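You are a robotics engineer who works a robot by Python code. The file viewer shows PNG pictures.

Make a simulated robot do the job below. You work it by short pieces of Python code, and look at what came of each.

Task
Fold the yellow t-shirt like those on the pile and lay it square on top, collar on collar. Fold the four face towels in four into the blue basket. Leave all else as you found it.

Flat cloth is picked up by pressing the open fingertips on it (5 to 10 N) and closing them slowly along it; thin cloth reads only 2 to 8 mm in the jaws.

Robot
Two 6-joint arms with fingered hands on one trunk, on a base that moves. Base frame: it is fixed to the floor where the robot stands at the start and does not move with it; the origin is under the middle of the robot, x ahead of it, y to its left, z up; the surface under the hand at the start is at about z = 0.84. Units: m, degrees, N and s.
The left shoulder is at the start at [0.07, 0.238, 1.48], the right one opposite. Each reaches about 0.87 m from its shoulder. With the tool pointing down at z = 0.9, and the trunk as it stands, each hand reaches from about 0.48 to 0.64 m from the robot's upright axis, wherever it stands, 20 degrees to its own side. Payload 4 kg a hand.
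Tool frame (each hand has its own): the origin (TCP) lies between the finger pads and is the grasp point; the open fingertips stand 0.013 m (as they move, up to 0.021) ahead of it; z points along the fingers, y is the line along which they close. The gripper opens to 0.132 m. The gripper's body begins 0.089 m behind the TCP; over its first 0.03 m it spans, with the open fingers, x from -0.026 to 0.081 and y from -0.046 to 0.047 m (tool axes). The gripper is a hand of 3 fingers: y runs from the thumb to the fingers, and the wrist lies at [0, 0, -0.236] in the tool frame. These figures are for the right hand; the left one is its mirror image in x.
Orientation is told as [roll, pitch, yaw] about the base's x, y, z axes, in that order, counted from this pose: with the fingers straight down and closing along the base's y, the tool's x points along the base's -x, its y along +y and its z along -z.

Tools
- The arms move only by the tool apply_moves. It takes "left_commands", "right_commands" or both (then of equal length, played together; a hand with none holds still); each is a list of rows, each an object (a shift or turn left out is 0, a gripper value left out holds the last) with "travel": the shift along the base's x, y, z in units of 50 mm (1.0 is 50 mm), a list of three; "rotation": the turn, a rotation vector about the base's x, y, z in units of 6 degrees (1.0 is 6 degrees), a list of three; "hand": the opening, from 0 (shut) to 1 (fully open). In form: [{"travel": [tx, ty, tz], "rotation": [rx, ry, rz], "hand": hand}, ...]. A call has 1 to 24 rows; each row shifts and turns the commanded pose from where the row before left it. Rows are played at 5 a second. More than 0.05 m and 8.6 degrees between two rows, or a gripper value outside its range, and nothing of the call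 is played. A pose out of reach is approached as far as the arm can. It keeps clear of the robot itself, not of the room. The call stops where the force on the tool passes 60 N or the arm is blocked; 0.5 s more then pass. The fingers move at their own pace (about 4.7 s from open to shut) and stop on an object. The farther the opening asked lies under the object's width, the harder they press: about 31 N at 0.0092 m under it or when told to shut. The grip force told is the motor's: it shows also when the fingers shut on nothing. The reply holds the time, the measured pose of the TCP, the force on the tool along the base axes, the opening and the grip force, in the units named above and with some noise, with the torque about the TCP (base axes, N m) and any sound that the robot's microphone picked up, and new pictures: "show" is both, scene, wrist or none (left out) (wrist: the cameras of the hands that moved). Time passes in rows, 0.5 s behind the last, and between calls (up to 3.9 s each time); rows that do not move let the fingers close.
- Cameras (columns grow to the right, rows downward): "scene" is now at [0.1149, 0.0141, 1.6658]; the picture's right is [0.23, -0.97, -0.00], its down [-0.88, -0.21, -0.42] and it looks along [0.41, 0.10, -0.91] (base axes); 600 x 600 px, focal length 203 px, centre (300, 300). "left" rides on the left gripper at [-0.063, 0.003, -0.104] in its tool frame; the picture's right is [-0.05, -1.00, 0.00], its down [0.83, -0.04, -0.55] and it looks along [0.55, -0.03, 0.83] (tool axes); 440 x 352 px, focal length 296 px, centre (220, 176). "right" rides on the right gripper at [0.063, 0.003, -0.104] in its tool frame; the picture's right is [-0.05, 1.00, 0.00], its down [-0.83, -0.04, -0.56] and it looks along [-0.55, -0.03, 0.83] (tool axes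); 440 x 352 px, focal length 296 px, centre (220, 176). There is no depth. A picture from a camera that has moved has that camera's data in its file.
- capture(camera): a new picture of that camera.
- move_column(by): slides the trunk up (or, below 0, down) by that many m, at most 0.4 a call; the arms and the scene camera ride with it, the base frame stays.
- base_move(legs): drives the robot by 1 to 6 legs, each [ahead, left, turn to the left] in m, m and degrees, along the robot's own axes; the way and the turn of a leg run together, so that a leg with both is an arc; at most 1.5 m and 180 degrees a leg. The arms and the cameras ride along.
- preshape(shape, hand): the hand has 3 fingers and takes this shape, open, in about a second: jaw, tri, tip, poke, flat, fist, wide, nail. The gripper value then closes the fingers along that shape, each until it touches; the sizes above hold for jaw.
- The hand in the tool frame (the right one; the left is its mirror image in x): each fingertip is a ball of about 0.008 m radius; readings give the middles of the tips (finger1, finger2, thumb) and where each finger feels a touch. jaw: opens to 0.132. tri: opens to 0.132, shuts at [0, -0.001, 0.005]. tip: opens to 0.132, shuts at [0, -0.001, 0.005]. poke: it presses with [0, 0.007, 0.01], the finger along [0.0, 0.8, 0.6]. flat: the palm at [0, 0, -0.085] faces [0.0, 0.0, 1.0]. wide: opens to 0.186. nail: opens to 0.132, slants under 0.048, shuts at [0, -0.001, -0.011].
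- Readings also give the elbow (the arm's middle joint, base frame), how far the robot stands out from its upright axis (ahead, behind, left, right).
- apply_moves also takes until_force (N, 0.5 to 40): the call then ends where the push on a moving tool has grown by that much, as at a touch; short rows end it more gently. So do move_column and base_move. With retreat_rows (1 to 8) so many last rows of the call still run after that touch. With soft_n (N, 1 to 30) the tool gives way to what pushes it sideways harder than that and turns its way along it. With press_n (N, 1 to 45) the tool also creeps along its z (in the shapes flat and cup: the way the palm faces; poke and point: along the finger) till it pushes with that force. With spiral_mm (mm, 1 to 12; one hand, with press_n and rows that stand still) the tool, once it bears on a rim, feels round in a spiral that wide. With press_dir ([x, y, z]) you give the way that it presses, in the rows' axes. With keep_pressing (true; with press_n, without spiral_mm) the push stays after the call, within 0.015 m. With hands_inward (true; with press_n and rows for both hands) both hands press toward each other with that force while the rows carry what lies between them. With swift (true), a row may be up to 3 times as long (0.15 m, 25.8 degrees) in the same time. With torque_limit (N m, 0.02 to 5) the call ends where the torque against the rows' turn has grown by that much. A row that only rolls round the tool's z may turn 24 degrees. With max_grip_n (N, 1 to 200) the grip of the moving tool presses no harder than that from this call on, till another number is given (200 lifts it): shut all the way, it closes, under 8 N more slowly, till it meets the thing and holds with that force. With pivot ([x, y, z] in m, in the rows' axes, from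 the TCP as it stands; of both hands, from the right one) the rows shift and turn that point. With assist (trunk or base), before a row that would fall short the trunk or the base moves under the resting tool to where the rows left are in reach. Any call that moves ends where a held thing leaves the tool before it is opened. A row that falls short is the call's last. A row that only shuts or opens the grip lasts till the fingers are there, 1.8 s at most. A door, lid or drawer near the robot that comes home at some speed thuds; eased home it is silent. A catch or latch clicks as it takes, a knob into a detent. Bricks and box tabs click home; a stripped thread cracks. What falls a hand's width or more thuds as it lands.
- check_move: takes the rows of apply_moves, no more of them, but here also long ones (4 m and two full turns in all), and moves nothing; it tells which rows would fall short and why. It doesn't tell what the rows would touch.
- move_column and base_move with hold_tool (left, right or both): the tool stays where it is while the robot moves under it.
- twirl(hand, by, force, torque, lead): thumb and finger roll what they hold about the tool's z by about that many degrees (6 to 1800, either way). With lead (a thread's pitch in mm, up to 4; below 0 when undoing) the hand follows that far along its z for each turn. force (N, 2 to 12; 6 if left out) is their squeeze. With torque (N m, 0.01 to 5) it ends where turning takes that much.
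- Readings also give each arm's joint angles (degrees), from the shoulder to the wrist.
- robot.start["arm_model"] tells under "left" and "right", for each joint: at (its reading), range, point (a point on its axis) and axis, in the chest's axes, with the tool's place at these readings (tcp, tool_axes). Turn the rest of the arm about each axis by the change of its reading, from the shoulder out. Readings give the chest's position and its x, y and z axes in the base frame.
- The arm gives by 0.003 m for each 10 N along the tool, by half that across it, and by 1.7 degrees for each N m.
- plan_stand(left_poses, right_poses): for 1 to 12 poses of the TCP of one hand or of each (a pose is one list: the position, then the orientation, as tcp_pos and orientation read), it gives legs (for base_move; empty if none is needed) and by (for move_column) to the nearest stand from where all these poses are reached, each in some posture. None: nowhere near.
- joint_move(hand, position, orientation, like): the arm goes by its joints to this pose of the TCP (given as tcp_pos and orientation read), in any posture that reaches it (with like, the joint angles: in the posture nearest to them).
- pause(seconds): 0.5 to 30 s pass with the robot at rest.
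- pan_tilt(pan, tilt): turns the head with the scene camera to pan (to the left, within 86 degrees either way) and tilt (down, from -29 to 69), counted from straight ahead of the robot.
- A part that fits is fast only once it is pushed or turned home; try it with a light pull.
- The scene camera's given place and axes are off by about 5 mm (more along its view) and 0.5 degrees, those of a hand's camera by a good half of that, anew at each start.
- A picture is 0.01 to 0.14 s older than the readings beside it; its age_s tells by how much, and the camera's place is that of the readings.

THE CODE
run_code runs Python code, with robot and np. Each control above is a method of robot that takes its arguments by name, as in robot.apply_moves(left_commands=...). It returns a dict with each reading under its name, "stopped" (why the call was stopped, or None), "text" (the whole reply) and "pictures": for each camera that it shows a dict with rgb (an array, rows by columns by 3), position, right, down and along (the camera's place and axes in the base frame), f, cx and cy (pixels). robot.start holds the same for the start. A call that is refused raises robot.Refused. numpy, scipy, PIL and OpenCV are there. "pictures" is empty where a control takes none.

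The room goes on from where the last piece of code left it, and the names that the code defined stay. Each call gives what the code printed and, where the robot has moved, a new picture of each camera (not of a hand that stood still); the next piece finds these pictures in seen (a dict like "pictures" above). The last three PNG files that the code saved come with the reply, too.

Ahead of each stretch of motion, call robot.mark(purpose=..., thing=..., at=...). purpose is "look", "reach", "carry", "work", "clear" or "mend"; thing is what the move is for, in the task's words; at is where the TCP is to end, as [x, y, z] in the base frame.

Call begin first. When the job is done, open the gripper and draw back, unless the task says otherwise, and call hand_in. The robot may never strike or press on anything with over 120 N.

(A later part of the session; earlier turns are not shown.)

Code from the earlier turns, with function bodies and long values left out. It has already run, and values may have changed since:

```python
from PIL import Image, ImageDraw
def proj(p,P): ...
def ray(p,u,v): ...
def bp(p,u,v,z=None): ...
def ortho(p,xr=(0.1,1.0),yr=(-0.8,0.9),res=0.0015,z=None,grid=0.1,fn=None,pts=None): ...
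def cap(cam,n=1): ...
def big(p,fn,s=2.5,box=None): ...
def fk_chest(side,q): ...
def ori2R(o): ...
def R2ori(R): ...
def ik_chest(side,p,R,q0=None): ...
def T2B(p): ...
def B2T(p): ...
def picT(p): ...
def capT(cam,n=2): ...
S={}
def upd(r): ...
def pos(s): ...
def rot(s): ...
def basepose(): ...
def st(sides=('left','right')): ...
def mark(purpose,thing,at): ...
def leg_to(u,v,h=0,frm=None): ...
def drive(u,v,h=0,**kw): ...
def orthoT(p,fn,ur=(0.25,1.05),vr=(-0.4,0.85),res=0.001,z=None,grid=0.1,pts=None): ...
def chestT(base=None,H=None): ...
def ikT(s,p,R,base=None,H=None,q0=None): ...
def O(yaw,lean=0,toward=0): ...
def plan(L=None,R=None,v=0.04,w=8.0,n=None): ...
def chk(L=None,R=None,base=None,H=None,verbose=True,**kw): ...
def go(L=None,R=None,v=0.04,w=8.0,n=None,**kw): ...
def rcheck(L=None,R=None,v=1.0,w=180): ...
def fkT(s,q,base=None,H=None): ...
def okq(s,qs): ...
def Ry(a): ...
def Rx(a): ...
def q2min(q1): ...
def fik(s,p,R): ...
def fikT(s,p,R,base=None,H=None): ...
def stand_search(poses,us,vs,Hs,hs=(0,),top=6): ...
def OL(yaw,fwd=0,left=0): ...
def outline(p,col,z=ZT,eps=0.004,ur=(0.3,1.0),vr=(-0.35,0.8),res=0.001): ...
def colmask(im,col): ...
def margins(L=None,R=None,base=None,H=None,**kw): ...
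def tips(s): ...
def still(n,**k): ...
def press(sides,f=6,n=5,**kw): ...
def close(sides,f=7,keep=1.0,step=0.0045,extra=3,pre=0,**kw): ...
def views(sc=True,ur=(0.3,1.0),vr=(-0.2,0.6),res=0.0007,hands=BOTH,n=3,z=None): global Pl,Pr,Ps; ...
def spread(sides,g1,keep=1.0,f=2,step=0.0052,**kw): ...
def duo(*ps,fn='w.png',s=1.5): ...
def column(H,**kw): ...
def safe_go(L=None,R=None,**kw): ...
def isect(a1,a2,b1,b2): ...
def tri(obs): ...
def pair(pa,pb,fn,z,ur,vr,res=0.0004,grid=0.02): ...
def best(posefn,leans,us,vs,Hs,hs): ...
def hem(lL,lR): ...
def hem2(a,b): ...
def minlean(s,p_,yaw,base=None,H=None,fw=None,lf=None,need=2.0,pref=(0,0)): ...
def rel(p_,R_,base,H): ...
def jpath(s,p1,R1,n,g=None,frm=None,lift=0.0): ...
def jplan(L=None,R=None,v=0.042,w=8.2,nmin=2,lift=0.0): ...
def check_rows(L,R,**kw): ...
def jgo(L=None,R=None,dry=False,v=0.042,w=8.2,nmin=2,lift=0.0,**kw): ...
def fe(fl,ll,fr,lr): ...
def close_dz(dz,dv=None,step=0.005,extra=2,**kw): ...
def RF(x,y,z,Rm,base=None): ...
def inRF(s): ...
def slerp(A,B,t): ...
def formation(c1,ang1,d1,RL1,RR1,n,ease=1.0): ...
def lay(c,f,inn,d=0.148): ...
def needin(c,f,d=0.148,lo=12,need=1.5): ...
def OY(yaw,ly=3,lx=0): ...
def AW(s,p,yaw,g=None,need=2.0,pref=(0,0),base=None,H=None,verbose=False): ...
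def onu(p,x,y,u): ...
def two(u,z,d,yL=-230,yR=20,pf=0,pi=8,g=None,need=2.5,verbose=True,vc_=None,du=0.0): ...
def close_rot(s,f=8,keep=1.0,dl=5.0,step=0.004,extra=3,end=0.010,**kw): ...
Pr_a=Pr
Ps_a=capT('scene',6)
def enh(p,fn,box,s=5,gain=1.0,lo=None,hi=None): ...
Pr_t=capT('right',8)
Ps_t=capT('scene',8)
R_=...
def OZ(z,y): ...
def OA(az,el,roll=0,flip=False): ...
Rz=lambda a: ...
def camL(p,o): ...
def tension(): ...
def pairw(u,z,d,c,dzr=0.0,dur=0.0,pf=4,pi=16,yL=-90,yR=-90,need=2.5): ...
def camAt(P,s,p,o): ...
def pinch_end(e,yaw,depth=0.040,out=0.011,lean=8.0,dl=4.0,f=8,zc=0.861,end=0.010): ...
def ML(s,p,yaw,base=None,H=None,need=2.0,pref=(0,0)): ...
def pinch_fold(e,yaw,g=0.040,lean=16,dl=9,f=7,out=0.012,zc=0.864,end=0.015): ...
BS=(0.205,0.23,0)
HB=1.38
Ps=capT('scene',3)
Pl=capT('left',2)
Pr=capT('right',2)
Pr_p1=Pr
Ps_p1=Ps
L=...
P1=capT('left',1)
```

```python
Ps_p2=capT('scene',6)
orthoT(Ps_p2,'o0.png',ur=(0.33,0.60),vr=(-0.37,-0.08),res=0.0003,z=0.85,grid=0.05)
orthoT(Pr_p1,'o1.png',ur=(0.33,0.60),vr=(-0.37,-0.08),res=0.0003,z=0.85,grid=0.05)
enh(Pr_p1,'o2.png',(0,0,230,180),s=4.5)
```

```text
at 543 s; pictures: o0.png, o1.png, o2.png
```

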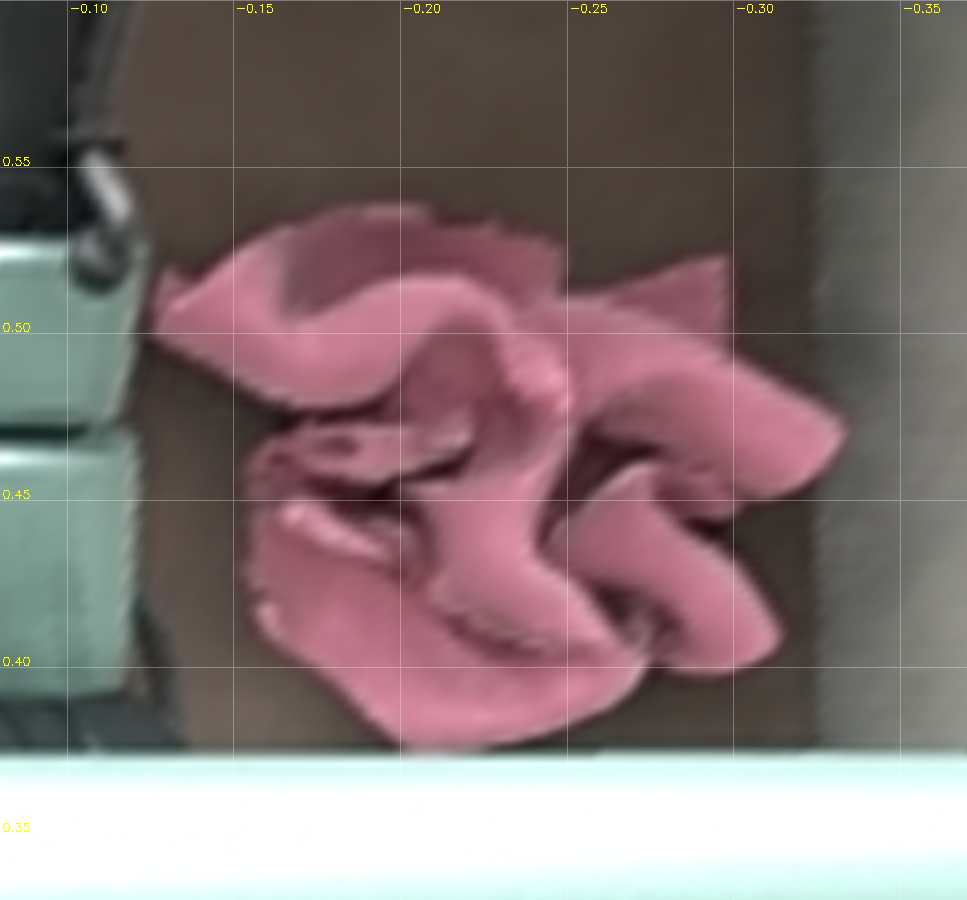

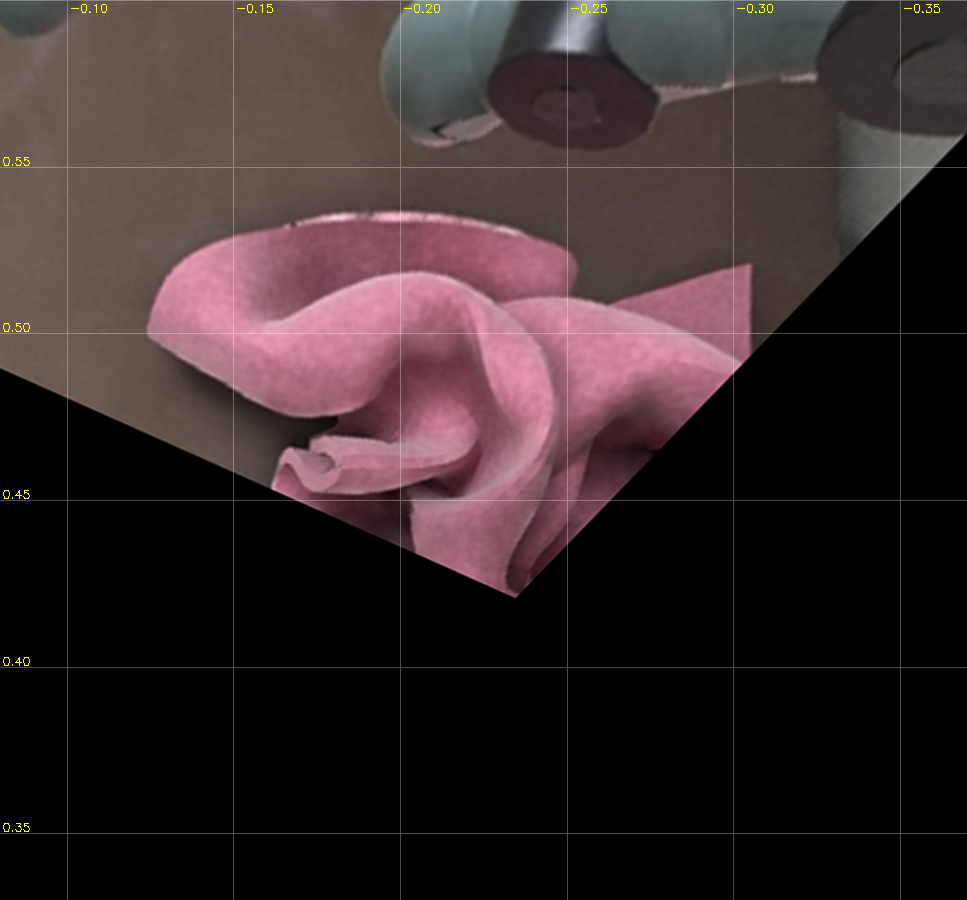

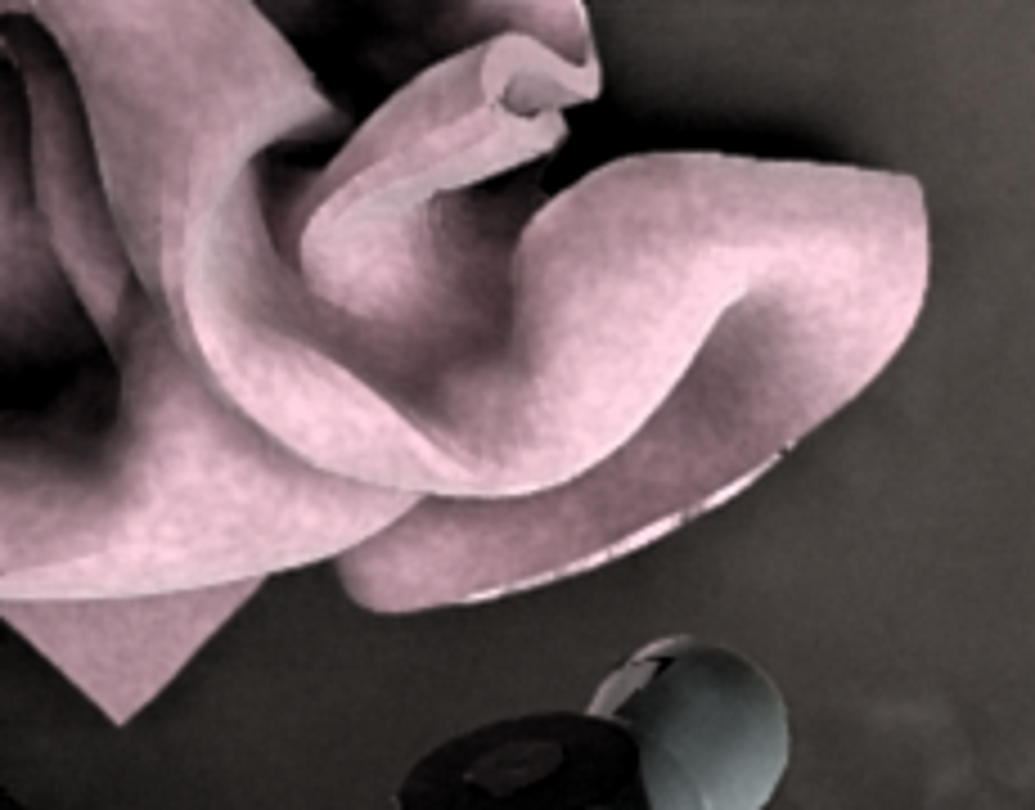

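```python
def cropP(p,X,half=0.07,size=500,en=True):
    c,d=proj(p,np.array(X,float)); h=half*p['f']/d
    I=Image.fromarray(p['rgb']).transform((size,size),Image.EXTENT,(c[0]-h+0.5,c[1]-h+0.5,c[0]+h+0.5,c[1]+h+0.5),Image.BICUBIC)
    a=np.asarray(I).astype(float)
    if en:
        m=a.max(2); lo,hi=np.percentile(m[m>0],2) if (m>0).any() else 0,np.percentile(m,99.7)+1e-6; a=np.clip((a-lo*0.8)/(hi-lo*0.8),0,1)*255
    return a.astype(np.uint8)
def crops(ps,X,fn,half=0.07,size=480,cols=3):
    ims=[cropP(p,X,half,size) for p in ps]
    while len(ims)%cols: ims.append(np.zeros_like(ims[0]))
    Image.fromarray(np.vstack([np.hstack(ims[i:i+cols]) for i in range(0,len(ims),cols)])).save(fn)
for n in ['Ps_a','Ps_t','Pr_a','Pr_t','Ps_p1','Ps_p2','Pr_p1']:
    p=globals()[n]; print(n,p['position'].round(3),proj(p,np.array([0.46,-0.17,0.87]))[0].round())
crops([Ps_a,Ps_t,Ps_p1,Ps_p2,Pr_p1,Pr_t],(0.455,-0.18,0.87),'o0.png',half=0.08)
```

```text
Ps_a [0.339 0.23  1.585] [429. 417.]
Ps_t [0.203 0.009 1.696] [346. 384.]
Pr_a [ 0.403 -0.154  1.091] [138.  18.]
Pr_t [ 0.545 -0.133  1.093] [49. 48.]
Ps_p1 [0.18  0.01  1.663] [346. 375.]
Ps_p2 [0.34  0.231 1.585] [429. 418.]
Pr_p1 [ 0.432 -0.15   1.098] [123.  20.]
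at 543 s; pictures: o0.png
```

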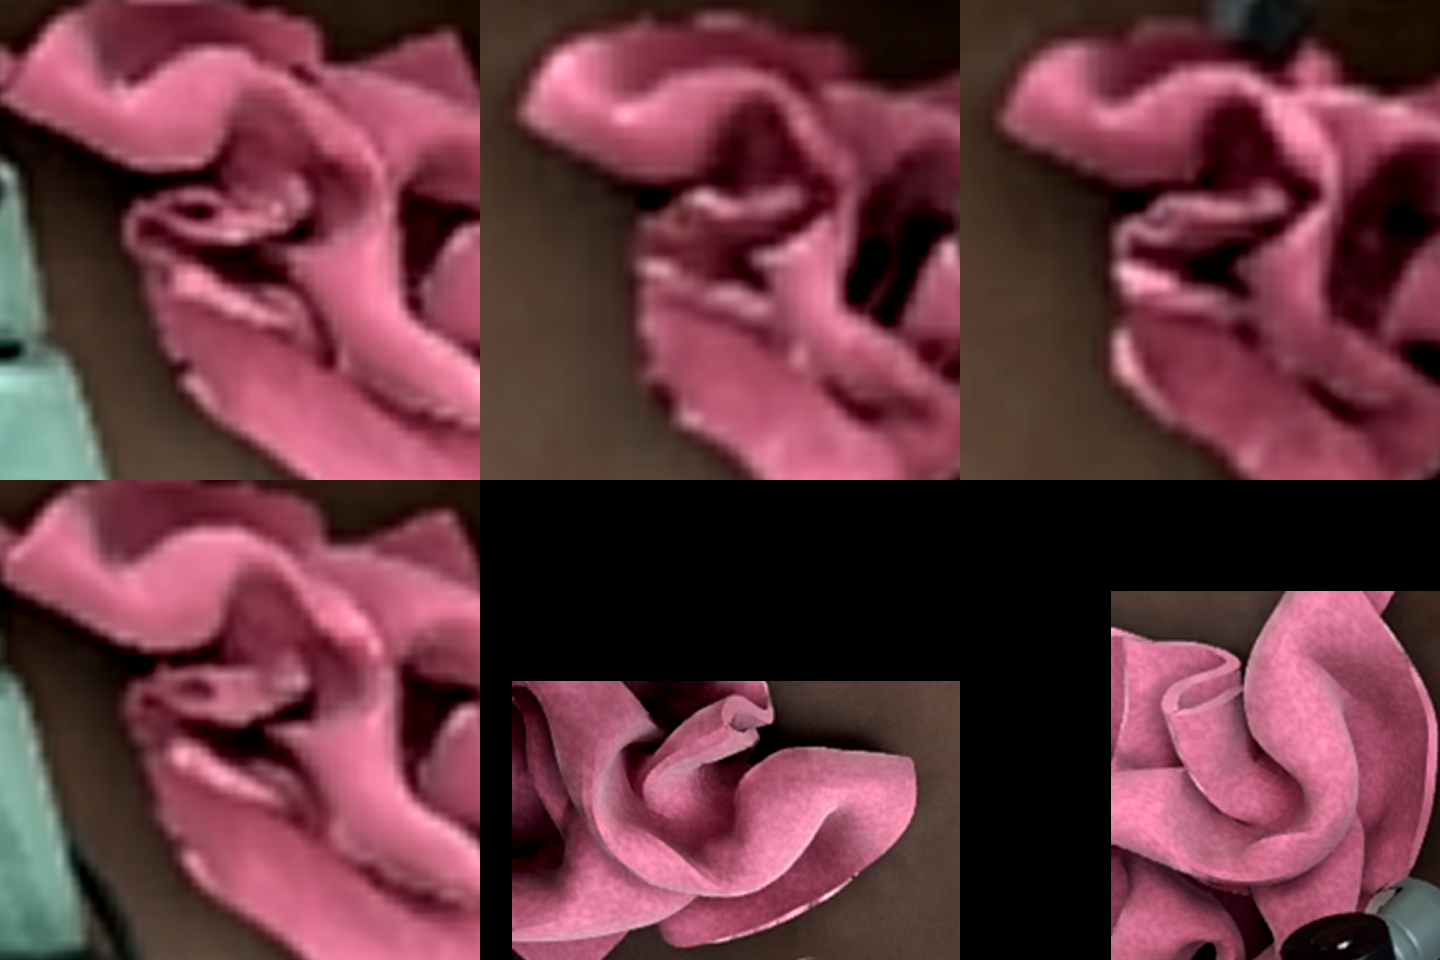

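```python
enh(Pr_t,'o0.png',(0,0,200,200),s=5)
enh(Pr_a,'o1.png',(0,0,250,180),s=4.5)
crops([Ps_a,Ps_t,Ps_p1,Ps_p2],(0.46,-0.225,0.86),'o2.png',half=0.13,size=620,cols=2)
```

```text
at 543 s; pictures: o0.png, o1.png, o2.png
```

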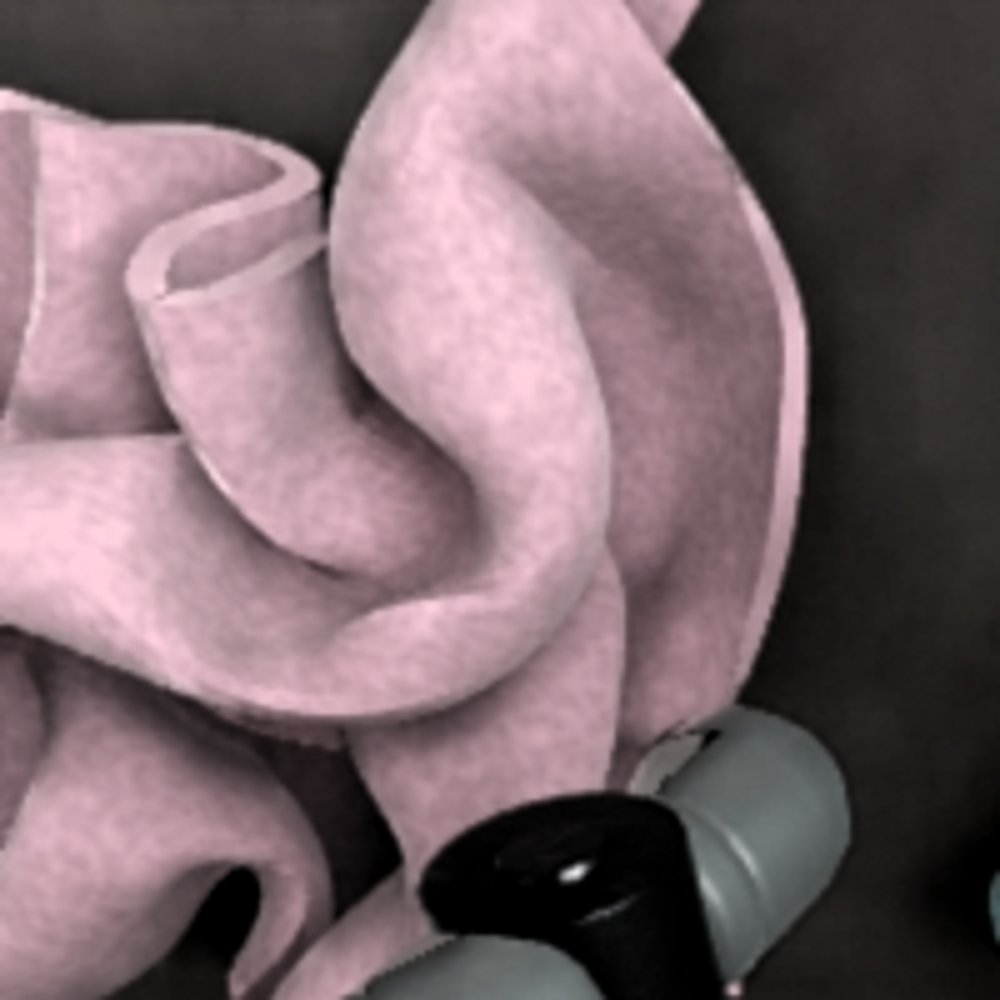

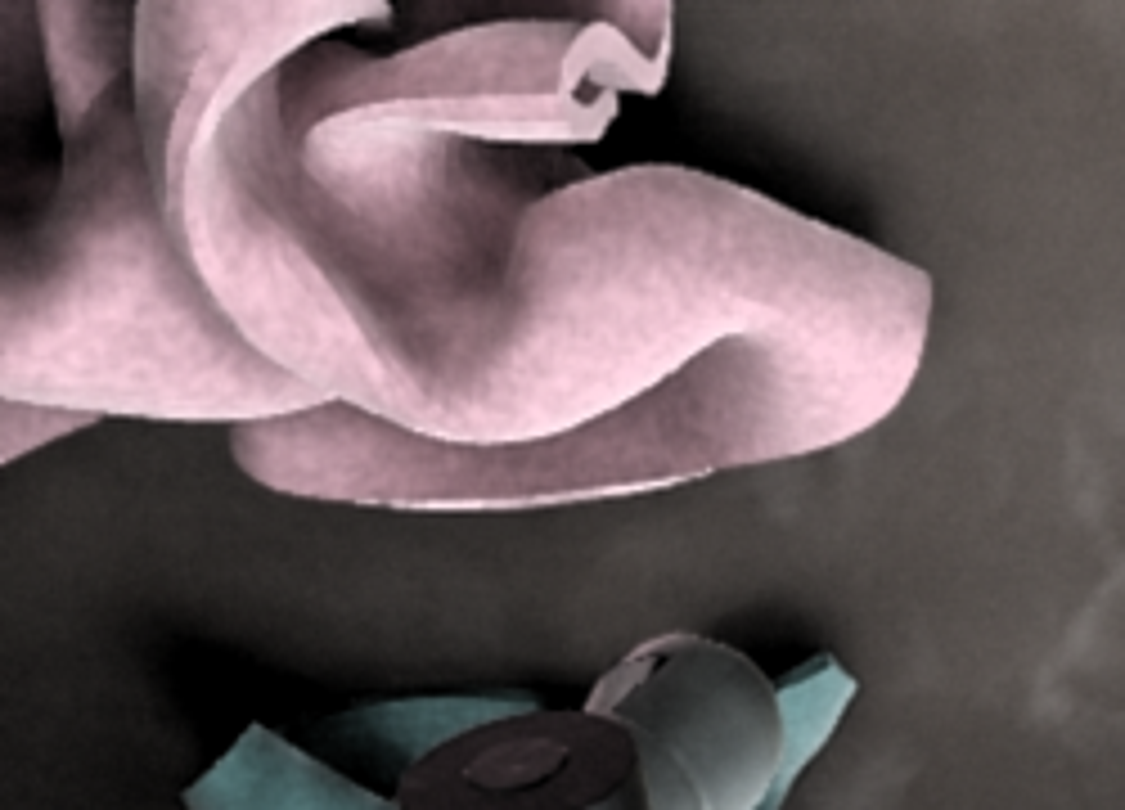

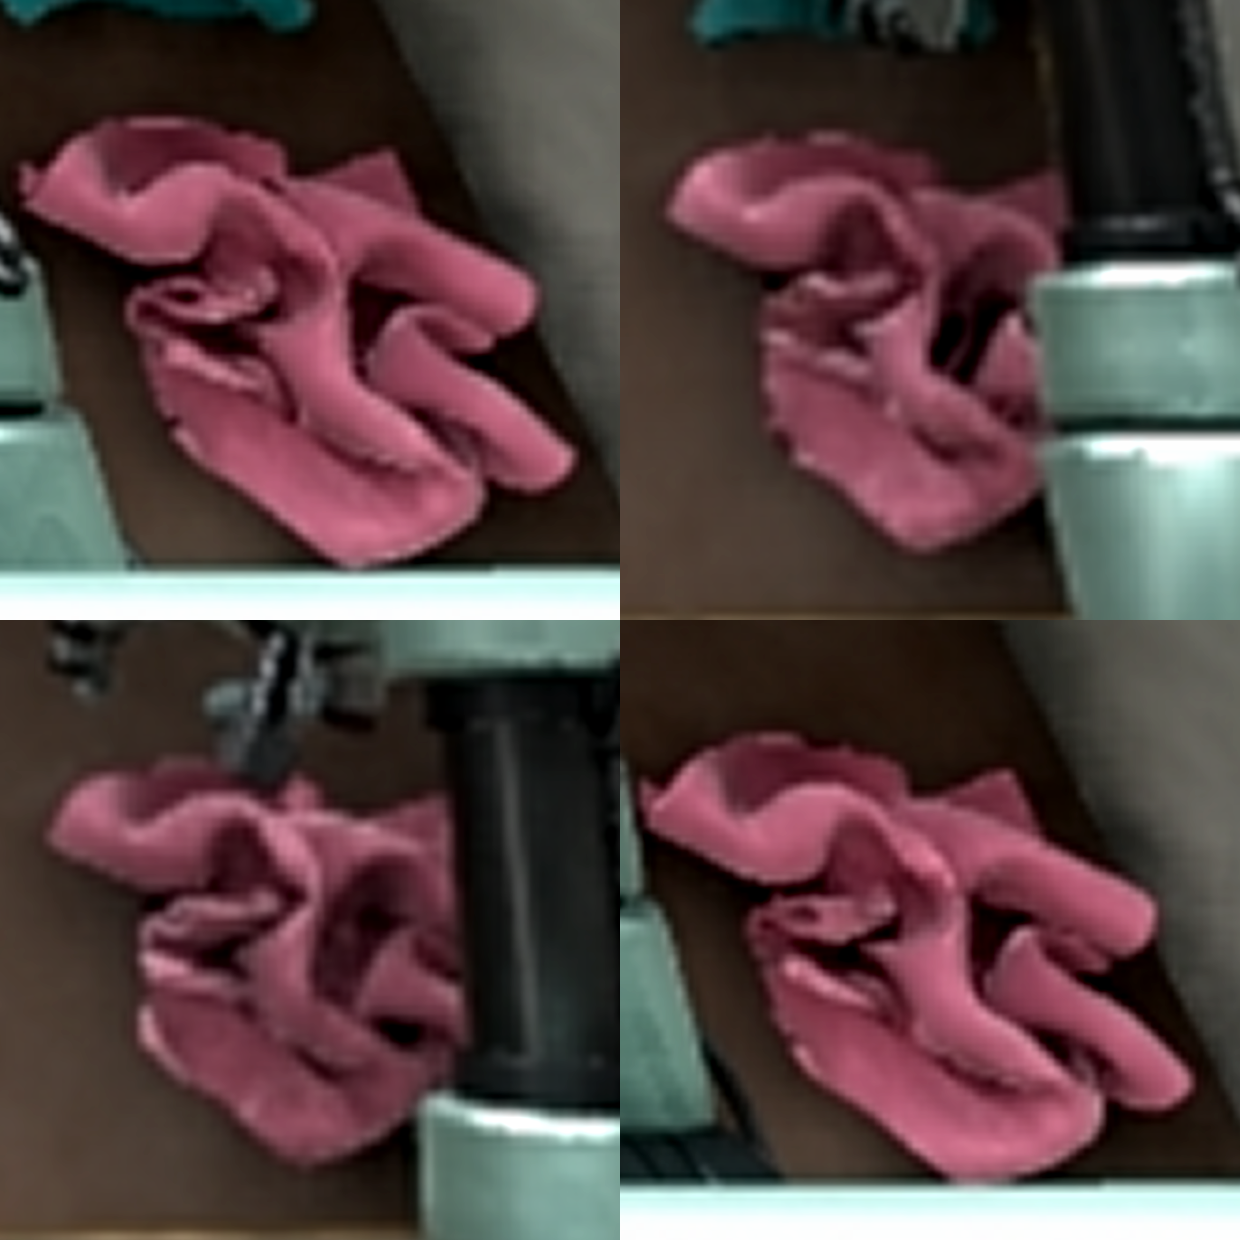

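```python
print([(j['range']) for j in robot.start['arm_model']['right']['joints']] if 'joints' in robot.start['arm_model']['right'] else robot.start['arm_model']['right'].keys())
pts=[((0.46,-0.11,0.96),-90),((0.41,-0.17,0.87),-135),((0.41,-0.17,0.87),-45),((0.385,-0.2,0.865),-90),((0.525,-0.155,0.87),-90),((0.52,-0.145,0.87),-225),((0.53,-0.17,0.87),-260),((0.53,-0.17,0.87),80)]
for base in [(0.03,0.01,0),(-0.02,0.01,0),(-0.06,0.02,0),(-0.06,0.05,0)]:
    for H in (1.49,):
        print(base,H,[ML('right',p,y,base,H) for p,y in pts])
print(S.get('robot stands out') , [k for k in S if 'stand' in k or 'out' in k])
```

```text
dict_keys(['at', 'range', 'point', 'axis', 'slides', 'tcp', 'tool_axes'])
(0.03, 0.01, 0) 1.49 [(0, 20), (0, 4), (0, 4), (0, 0), (0, 4), (0, 8), (0, 8), (0, 0)]
(-0.02, 0.01, 0) 1.49 [(-8, 16), (0, 4), (0, 4), (0, 0), (0, 0), (0, 0), (0, 8), (0, 0)]
(-0.06, 0.02, 0) 1.49 [(-8, 8), (0, 0), (0, 0), (0, 0), (4, 0), (4, 0), (4, 8), (4, 0)]
(-0.06, 0.05, 0) 1.49 [(-4, 4), (0, 0), (0, 0), (0, 0), (4, 0), (0, 4), (4, 4), (4, 0)]
None ['stands out', 'right hand out of reach, approached as far as the arm can', "left joints allow a turn about the tool's z of", "right joints allow a turn about the tool's z of", 'left hand out of reach, approached as far as the arm can']
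at 543 s; pictures: none, as the robot has not moved
```

```python
print(robot.start['arm_model']['right']['range'],S['stands out'])
PS=(0.0,0.02,0); WS=(0.10,0.25,0)
for p,y in [((0.46,-0.11,0.96),-90),((0.46,-0.12,0.94),-90),((0.47,-0.11,0.95),-70),((0.47,-0.12,0.95),-110)]:
    print(p,y,ML('right',p,y,PS,1.49),[round(fikT('right',p,OL(y,0,l),PS,1.49)[1],1) for l in (-30,-20,-10,0,10,20)])
print(fikT('left',(0.64,0.36,1.02),OA(-78,20),WS,1.49))
```

```text
[[-66.0, 170.0], [-23.0, 147.0], [0.0, 0.0], [2.0, 144.0], [-164.0, 164.0], [-115.0, 115.0], [-172.0, 172.0]] [0.67, 0.26, 0.47, 0.3]
(0.46, -0.11, 0.96) -90 (0, 16) [np.float64(-20.6), np.float64(-18.0), np.float64(-13.8), np.float64(-8.2), np.float64(-1.6), np.float64(5.0)]
(0.46, -0.12, 0.94) -90 (-4, 12) [np.float64(-18.1), np.float64(-15.5), np.float64(-11.3), np.float64(-5.8), np.float64(0.5), np.float64(6.7)]
(0.47, -0.11, 0.95) -70 (0, 16) [np.float64(-18.9), np.float64(-16.5), np.float64(-12.5), np.float64(-7.1), np.float64(-1.0), np.float64(5.2)]
(0.47, -0.12, 0.95) -110 (-4, 12) [np.float64(-18.0), np.float64(-15.4), np.float64(-11.2), np.float64(-5.7), np.float64(0.5), np.float64(6.8)]
(array([ 17.09850912,  10.13320876,   0.        ,  60.0777939 ,
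        81.56012698, -79.56747662,  -9.65683529]), np.float64(16.02593129930134), array([0.29379601, 0.54507753, 1.19750371]))
at 543 s; pictures: none, as the robot has not moved
```

```python
for base in [(0.0,0.08,0),(0.0,0.12,0),(0.02,0.12,0),(0.0,0.16,0)]:
    print(base,[ML('right',p,y,base,1.49) for p,y in pts],[round(float(fikT('right',(0.46,-0.12,0.95),OL(-90,0,l),base,1.49)[1]),1) for l in (-30,-20,-10,0,10)])
    print('    ',[round(float(fikT('right',p,OL(y,0,0),base,1.49)[1]),1) for p,y in pts])
```

```text
(0.0, 0.08, 0) [(0, 4), (0, 0), (0, 0), (0, 0), (0, 0), (0, 0), (0, 0), (0, -4)] [-12.4, -8.6, -3.2, 3.2, 9.8]
     [1.3, 11.0, 11.0, 15.8, 10.0, 8.5, 2.9, 1.1]
(0.0, 0.12, 0) [(0, 0), (0, 0), (0, 0), (0, 0), (0, 0), (0, 0), (0, 0), (0, -8)] [-7.4, -2.8, 3.1, 9.7, 16.3]
     [8.0, 17.0, 17.0, 22.0, 13.9, 12.9, 5.7, -1.6]
(0.02, 0.12, 0) [(0, 0), (0, 0), (0, 0), (0, 0), (0, 0), (0, 0), (0, 0), (0, -8)] [-8.5, -3.7, 2.6, 9.7, 16.7]
     [7.9, 17.4, 17.4, 22.6, 13.7, 12.6, 5.2, -1.2]
(0.0, 0.16, 0) [(0, 0), (0, 0), (0, 0), (0, 0), (0, 0), (0, 0), (0, 0), (0, -12)] [-1.9, 3.3, 9.5, 16.2, 20.1]
     [14.7, 22.8, 22.8, 23.9, 13.2, 14.0, 8.7, -4.7]
at 543 s; pictures: none, as the robot has not moved
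```

```python
for base in [(0.10,0.25,0),(0.08,0.22,0),(0.10,0.20,0)]:
  for H in (1.46,1.49):
    print(base,H,[ML('right',p,y,base,H) for p,y in pts],[round(float(fikT('right',(0.46,-0.12,0.95),OL(-90,0,l),base,H)[1]),1) for l in (-30,-20,-10,0,10)])
    print('    ',[round(float(fikT('right',p,OL(y,0,0),base,H)[1]),1) for p,y in pts])
```

```text
(0.1, 0.25, 0) 1.46 [(0, 0), (0, 0), (0, 0), (0, 0), (0, 0), (0, 0), (0, 0), (8, -12)] [12.4, 14.3, 15.6, 21.1, 28.4]
     [18.7, 28.5, 28.5, 28.1, 22.5, 23.2, 7.7, -3.7]
(0.1, 0.25, 0) 1.49 [(0, 0), (0, 0), (0, 0), (0, 0), (0, 0), (0, 0), (0, 0), (0, 16)] [12.1, 19.7, 20.4, 24.6, 29.2]
     [22.3, 26.4, 26.4, 26.0, 20.2, 20.9, 10.2, -6.2]
(0.08, 0.22, 0) 1.46 [(0, 0), (0, 0), (0, 0), (0, 0), (0, 0), (0, 0), (0, 0), (8, -12)] [5.8, 13.9, 13.0, 16.4, 22.5]
     [14.0, 28.5, 28.5, 28.4, 22.0, 22.6, 7.2, -3.2]
(0.08, 0.22, 0) 1.49 [(0, 0), (0, 0), (0, 0), (0, 0), (0, 0), (0, 0), (0, 0), (4, -16)] [6.1, 13.6, 18.2, 20.8, 25.6]
     [18.5, 26.5, 26.5, 26.3, 19.7, 20.3, 9.2, -5.1]
(0.1, 0.2, 0) 1.46 [(0, 0), (0, 0), (0, 0), (0, 0), (0, 0), (0, 0), (0, 0), (8, -4)] [0.9, 9.5, 12.3, 15.4, 22.1]
     [12.9, 30.0, 30.0, 29.9, 23.9, 24.5, 4.8, -0.8]
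(0.1, 0.2, 0) 1.49 [(0, 0), (0, 0), (0, 0), (0, 0), (0, 0), (0, 0), (0, 0), (8, -8)] [1.7, 9.5, 17.7, 20.0, 25.3]
     [17.7, 27.9, 27.9, 27.8, 21.7, 22.3, 6.7, -2.7]
at 543 s; pictures: none, as the robot has not moved
```

```python
mark('reach','pink face towel',(0.46,-0.135,0.955))
column(1.49); drive(*WS)
jgo(L=((0.64,0.40,1.03),OA(-78,20),0.032),R=((0.46,-0.135,0.955),OL(-90,0,-20),0.04),dry=True); st()
```

```text
every row is in reach
left fingertips at the last pose, as now bent (base frame): [[0.744, 0.214, 1.038], [0.745, 0.223, 1.016], [0.698, 0.222, 1.028]]
right fingertips at the last pose, as now bent (base frame): [[0.44, -0.245, 0.945], [0.434, -0.267, 0.954], [0.386, -0.242, 0.95]] {'left': (12.1, 0, 17), 'right': (3.9, 0, 17)} min z {'left': np.float64(1.019), 'right': np.float64(0.955)}
left pos [0.741  0.6503 1.0953] ori [   3.7    4.1 -180. ] F [ 1.1 -0.1  0.3] open 0.0294 grip 0.1 q [48.1, 19.0, 0.0, 49.6, 17.2, -95.8, -101.8]
right pos [0.5566 0.0896 1.0331] ori [ 14.2  -3.4 -20.3] F [-0.6 -0.7  1.1] open 0.0366 grip 0.0 q [3.5, -6.4, 0.0, 108.0, 5.9, -103.4, -68.5]
t 546.5 base [ 0.098  0.248 -0.2  ] H 1.4904 stopped: None
at 546 s; pictures: scene, right, left
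```

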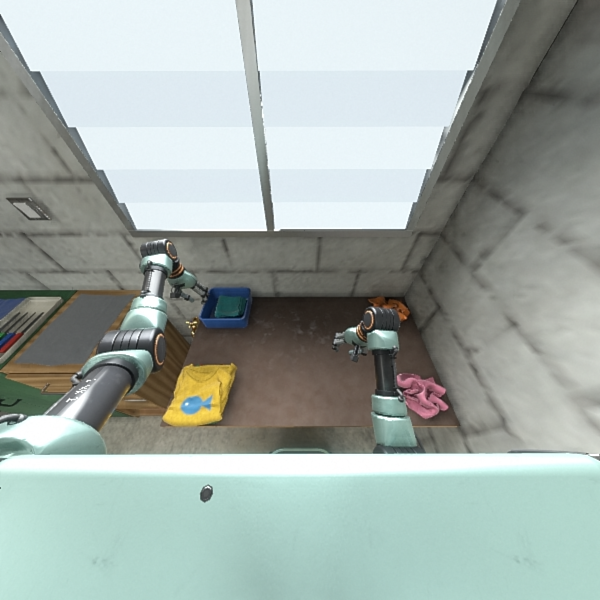

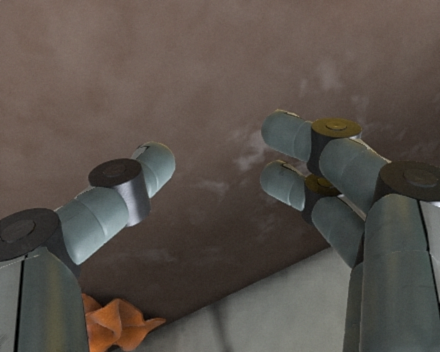

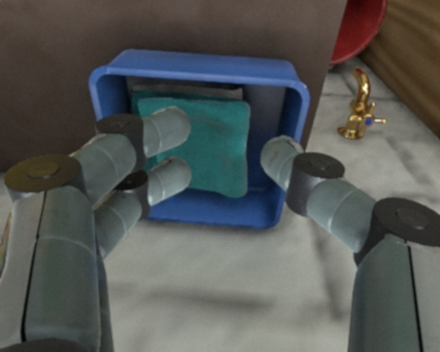

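```python
jgo(L=((0.64,0.40,1.03),OA(-78,20),0.032),R=((0.46,-0.135,0.955),OL(-90,0,-20),0.04)); st()
Pr=capT('right',4); Pr_p2=Pr
enh(Pr,'o0.png',(20,0,420,260),s=3.2)
orthoT(Pr,'o1.png',ur=(0.33,0.60),vr=(-0.34,-0.08),res=0.0003,z=0.85,grid=0.05)
```

```text
left pos [0.6415 0.3988 1.0299] ori [ -0.1 -70.  -77.9] F [ 0.7 -0.   0.5] open 0.0322 grip 0.0 q [17.9, 14.9, 0.0, 59.3, 85.7, -81.9, -9.8]
right pos [ 0.461  -0.1356  0.9546] ori [ -0.1 -20.1 -89.9] F [ 0.  -0.9 -0.6] open 0.04 grip 0.2 q [-10.4, 14.3, 0.0, 105.7, -6.1, -95.8, 1.7]
t 550.9 base [ 0.099  0.248 -0.2  ] H 1.4904 stopped: None
at 551 s; pictures: scene, right, left, o0.png, o1.png
```

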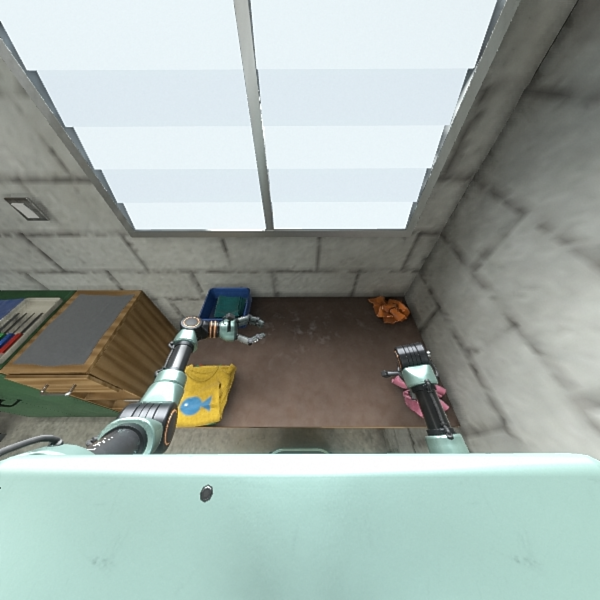

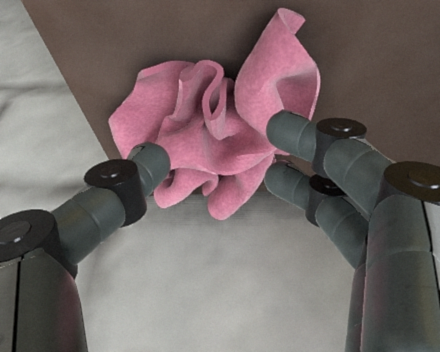

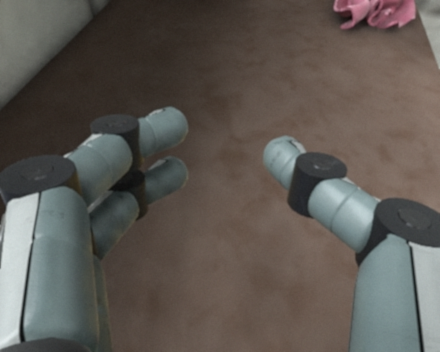

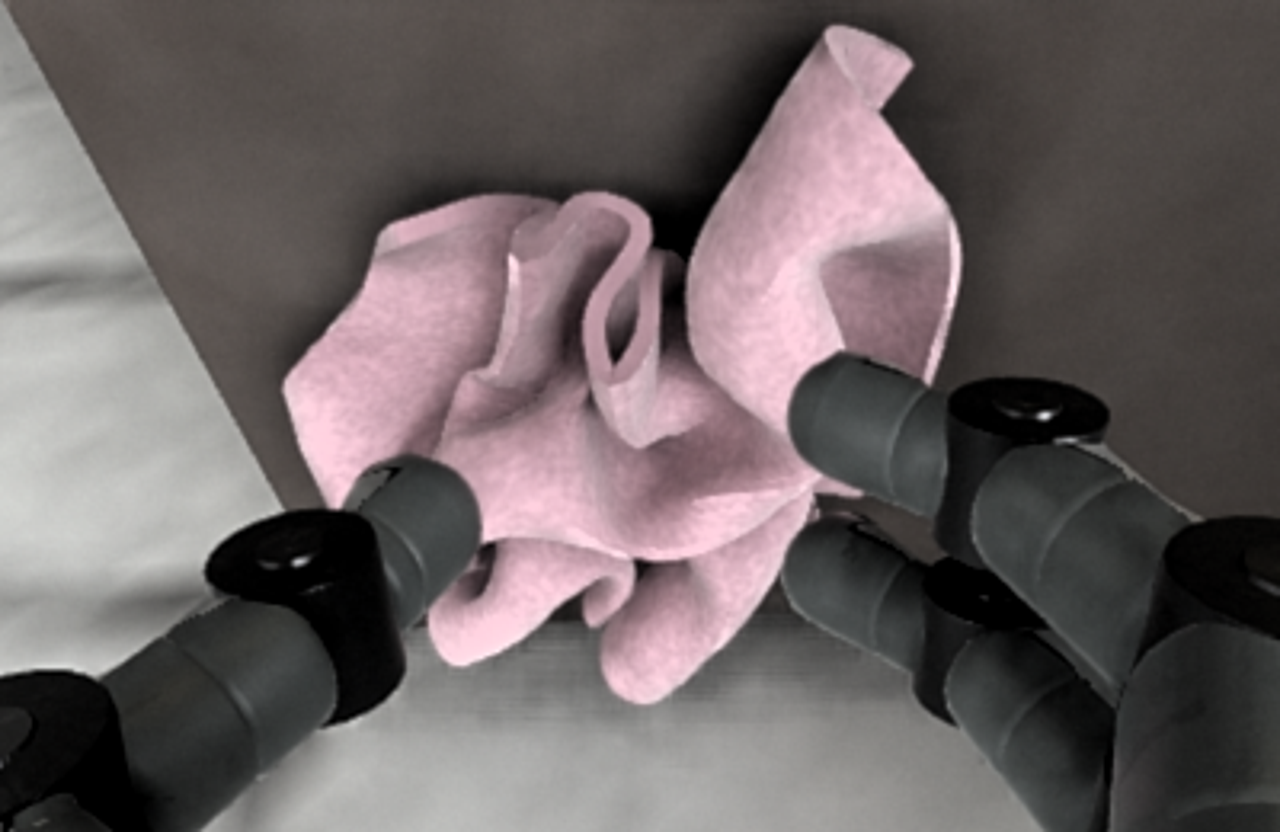

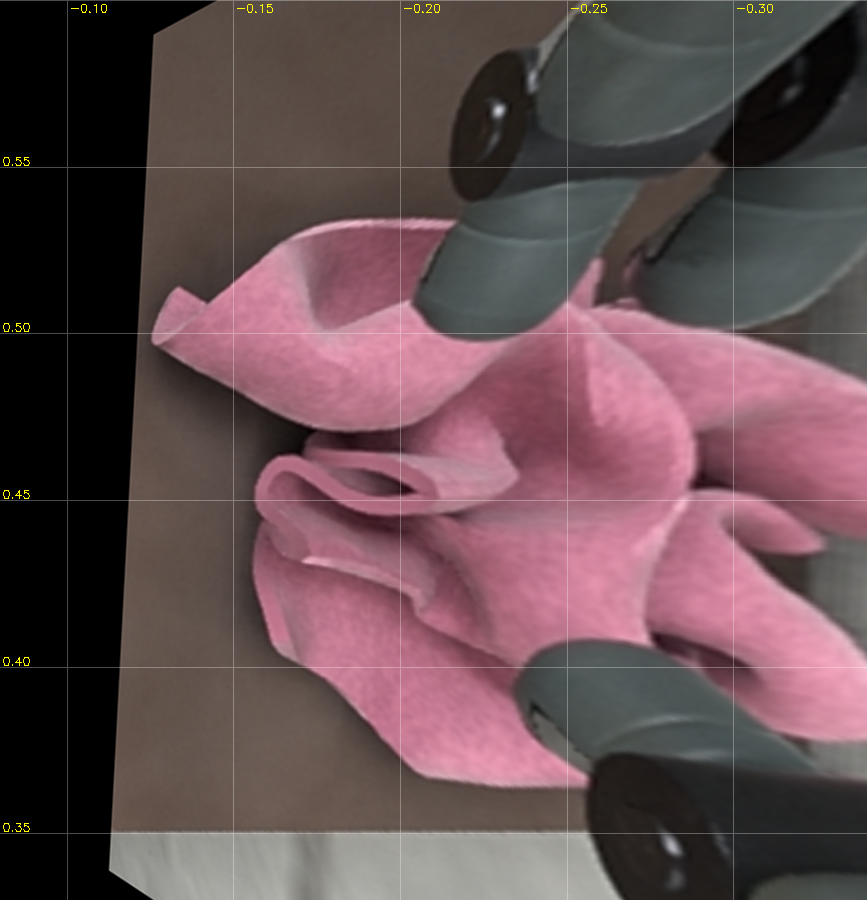

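```python
Pl=capT('left',4); Pl_p2=Pl
enh(Pl,'o0.png',(320,0,430,50),s=10)
enh(Pr_p2,'o1.png',(230,0,340,130),s=8)
def epi(pa,xy,pbs,zs=(0.84,0.85,0.86,0.87,0.88,0.89)):
    for z in zs:
        X=bp(pa,*xy,z); print(z,X.round(4),[proj(pb,X)[0].round(1).tolist() for pb in pbs])
print('lobe tip'); epi(Pr_p2,(280.5,9),[Pr_p1,Pr_a,Pl_p2])
print('Pr_p1 tip',(920/4.5,178/4.5),'Pr_a tip',(930/4.5,275/4.5))
```

```text
lobe tip
0.84 [ 0.5002 -0.1306  0.84  ] [[194.3, 41.4], [196.8, 56.2], [348.4, 33.4]]
0.85 [ 0.4983 -0.1259  0.85  ] [[200.8, 39.1], [203.8, 58.0], [351.6, 29.6]]
0.86 [ 0.4964 -0.1213  0.86  ] [[207.9, 36.6], [211.3, 59.9], [354.9, 25.7]]
0.87 [ 0.4945 -0.1166  0.87  ] [[215.5, 34.0], [219.3, 61.9], [358.3, 21.6]]
0.88 [ 0.4926 -0.1119  0.88  ] [[223.9, 31.0], [227.9, 64.1], [361.9, 17.4]]
0.89 [ 0.4907 -0.1073  0.89  ] [[233.0, 27.8], [237.2, 66.5], [365.7, 12.9]]
Pr_p1 tip (204.44444444444446, 39.55555555555556) Pr_a tip (206.66666666666666, 61.111111111111114)
at 551 s; pictures: o0.png, o1.png
```

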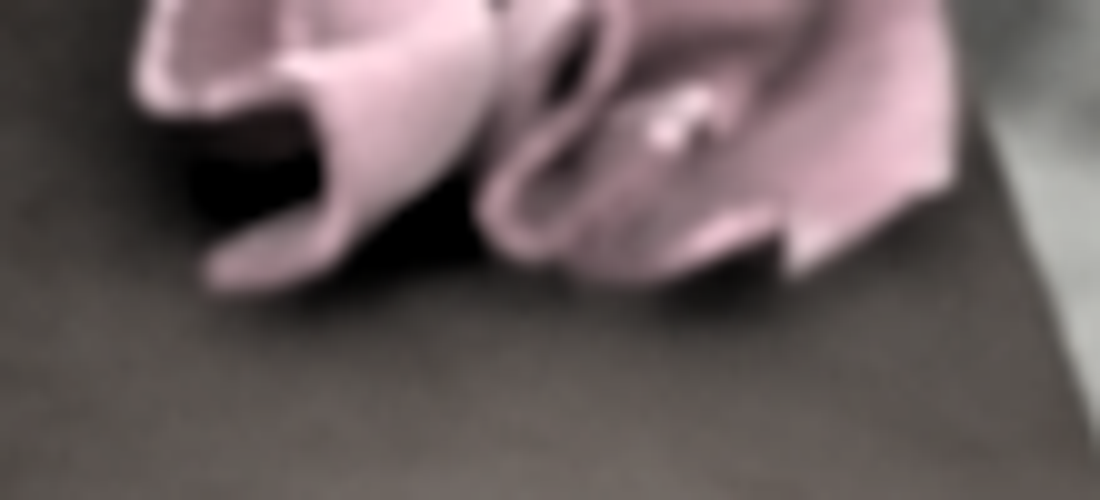

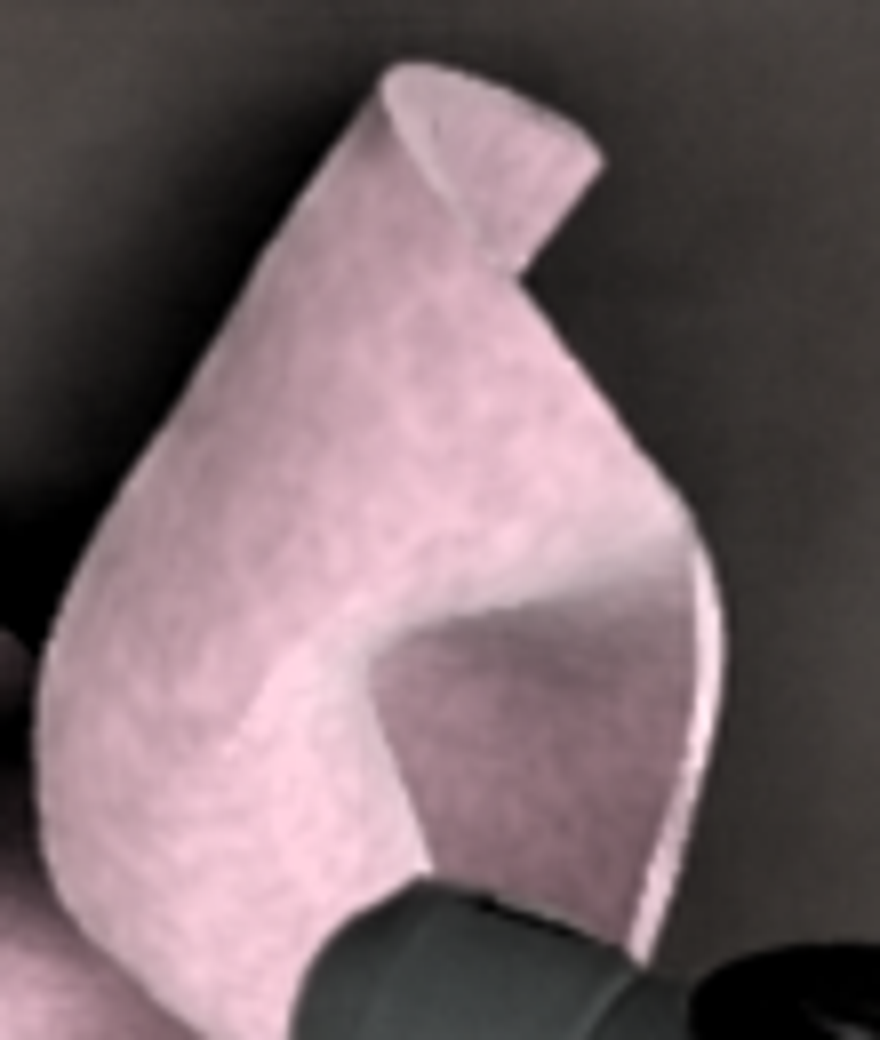

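```python
for n,l,r in [('c2',(340.3,26.8),(305.3,19.8)),('lobe',(353.5,25.5),(279,9)),('peak',(348.5,6.5),(316,64)),('d',(399,27.3),(132.5,90.6)),('e',(397.5,20.7),(139,73)),('f',(415,18.5),(109,120))]:
    print(n,tri([(Pl_p2,l),(Pr_p2,r)]))
# the edge of the wall: for points on it in the right picture, the height at which the left picture's edge is met
for r in [(279,14),(283,22),(289,29),(295,36),(303,46),(311,57),(317,66),(319,80)]:
    print(r,[(z,proj(Pl_p2,bp(Pr_p2,*r,z))[0].round(1).tolist()) for z in (0.855,0.865,0.875,0.885,0.895)])
```

```text
c2 (array([ 0.5167, -0.1358,  0.8464]), [0.9, 2.8])
lobe (array([ 0.4972, -0.1225,  0.8587]), [0.8, 2.7])
peak (array([ 0.516 , -0.1422,  0.882 ]), [0.1, 0.4])
d (array([ 0.3963, -0.1843,  0.8425]), [1.9, 4.7])
e (array([ 0.4145, -0.1531,  0.8669]), [2.6, 7.4])
f (array([ 0.3733, -0.1997,  0.8567]), [0.7, 1.7])
(279, 14) [(0.855, [353.4, 27.0]), (0.865, [356.8, 23.1]), (0.875, [360.3, 18.9]), (0.885, [364.0, 14.6]), (0.895, [367.8, 10.1])]
(283, 22) [(0.855, [351.8, 25.6]), (0.865, [355.2, 21.7]), (0.875, [358.8, 17.6]), (0.885, [362.5, 13.4]), (0.895, [366.3, 8.9])]
(289, 29) [(0.855, [349.5, 24.1]), (0.865, [353.0, 20.3]), (0.875, [356.6, 16.3]), (0.885, [360.4, 12.1]), (0.895, [364.4, 7.8])]
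(295, 36) [(0.855, [347.1, 22.6]), (0.865, [350.7, 18.8]), (0.875, [354.4, 14.9]), (0.885, [358.3, 10.8]), (0.895, [362.3, 6.6])]
(303, 46) [(0.855, [343.8, 20.4]), (0.865, [347.5, 16.7]), (0.875, [351.3, 12.9]), (0.885, [355.3, 9.0]), (0.895, [359.4, 4.8])]
(311, 57) [(0.855, [340.3, 17.9]), (0.865, [344.1, 14.4]), (0.875, [348.0, 10.7]), (0.885, [352.1, 6.9]), (0.895, [356.3, 2.9])]
(317, 66) [(0.855, [337.5, 15.8]), (0.865, [341.3, 12.4]), (0.875, [345.3, 8.8]), (0.885, [349.5, 5.1]), (0.895, [353.8, 1.2])]
(319, 80) [(0.855, [335.5, 12.9]), (0.865, [339.3, 9.6]), (0.875, [343.4, 6.2]), (0.885, [347.6, 2.6]), (0.895, [352.0, -1.2])]
at 551 s; pictures: none, as the robot has not moved
```

```python
for r,z in [((279,14),0.857),((289,29),0.864),((295,36),0.870),((303,46),0.877),((311,57),0.882),((317,66),0.882)]:
    print(bp(Pr_p2,*r,z).round(4))
print('near outline',[bp(Pr_p2,*r,z).round(4).tolist() for r,z in [((272,19),0.857),((262,34),0.858),((250,53),0.86),((240,68),0.862),((235,85),0.865)]])
for az in (-125,-110,-95):
    for el in (35,45,55):
        out=[]
        for p in [(0.505,-0.10,0.88),(0.492,-0.142,0.862)]:
            for roll in (0,15,-15):
                R_=OA(az,el,roll,flip=True); q,m,e=fikT('right',p,R_); out.append(round(float(m),1))
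        print(az,el,out,q.round(0))
R_=OA(-110,45,15,flip=True); print(R_.round(2))
```

```text
[ 0.4964 -0.1254  0.857 ]
[ 0.5018 -0.1307  0.864 ]
[ 0.5044 -0.1316  0.87  ]
[ 0.5079 -0.1337  0.877 ]
[ 0.5121 -0.1375  0.882 ]
[ 0.5166 -0.1433  0.882 ]
near outline [[0.4927, -0.128, 0.857], [0.4874, -0.136, 0.858], [0.4804, -0.1467, 0.86], [0.4741, -0.1557, 0.862], [0.4707, -0.1663, 0.865]]
Traceback (most recent call last):
  File "code203", line 10, in <module>
    print(az,el,out,q.round(0))
                    ^^^^^^^
AttributeError: 'NoneType' object has no attribute 'round'
at 551 s; pictures: none, as the robot has not moved
```

```python
for az in (-125,-110,-95,-80):
    for el in (35,45,55,65):
        out=[]
        for p in [(0.505,-0.10,0.88),(0.492,-0.142,0.862)]:
            for roll in (0,15,-15):
                R_=OA(az,el,roll,flip=True); q,m,e=fikT('right',p,R_); out.append(round(float(m),1))
        q,m,e=fikT('right',(0.492,-0.142,0.862),OA(az,el,0,flip=True))
        print(az,el,out,None if q is None else q.round(0))
R_=OA(-110,45,15,flip=True); print(R_.round(2))
```

```text
-125 35 [-18.0, -18.0, -18.0, -19.5, -19.5, -19.5] None
-125 45 [8.3, 8.3, 8.3, 7.7, 7.7, 7.7] [  25.    2.    0.   35.  -35.  -89. -136.]
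-125 55 [9.2, 9.2, 9.2, 13.8, 13.8, 13.8] [  16.    5.    0.   54.  -25.  -90. -143.]
-125 65 [12.8, 12.8, 11.9, 17.7, 17.7, 11.2] [  10.    9.    0.   65.  -13.  -89. -146.]
-110 35 [3.7, 3.7, 3.7, 6.1, 6.1, 6.1] [  23.   -3.    0.   30.  -53.  -85. -138.]
-110 45 [4.2, 4.2, 4.2, 8.8, 8.8, 8.2] [  14.   -0.    0.   52.  -42.  -86. -149.]
-110 55 [7.2, 7.2, 2.1, 12.1, 12.1, 2.0] [   9.    3.    0.   64.  -30.  -85. -155.]
-110 65 [11.4, 11.4, -1.5, 13.3, 16.7, -1.7] [   5.    8.    0.   71.  -16.  -85. -159.]
-95 35 [0.4, 0.4, 0.4, 4.9, 4.9, 4.9] [  10.   -4.    0.   50.  -61.  -79. -151.]
-95 45 [2.5, 2.5, -4.0, 7.5, 7.5, -3.3] [   5.   -2.    0.   63.  -48.  -78. -160.]
-95 55 [4.2, 5.9, -5.2, 4.8, 11.4, -5.8] [   2.    2.    0.   72.  -33.  -79. -167.]
-95 65 [-0.1, 10.7, -0.9, 0.3, 15.3, -1.3] [   0.    7.    0.   77.  -18.  -80. -172.]
-80 35 [-0.5, -0.5, -4.8, 4.6, 4.6, -3.2] [  -1.   -4.    0.   63.  -66.  -68. -160.]
-80 45 [-0.5, 1.9, -0.5, 0.8, 7.5, -1.8] [  -3.   -2.    0.   73.  -50.  -69. -171.]
-80 55 [-7.4, 5.8, 5.8, -7.4, 7.6, 6.4] [  -5.    3.    0.   79.  -34.  -71. -179.]
-80 65 [-2.3, 1.3, 10.9, -3.1, 2.2, 11.9] [ -5.   8.   0.  82. -17. -74. 175.]
[[-0.48 -0.85 -0.24]
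 [-0.55  0.5  -0.66]
 [ 0.68 -0.18 -0.71]]
at 551 s; pictures: none, as the robot has not moved
```

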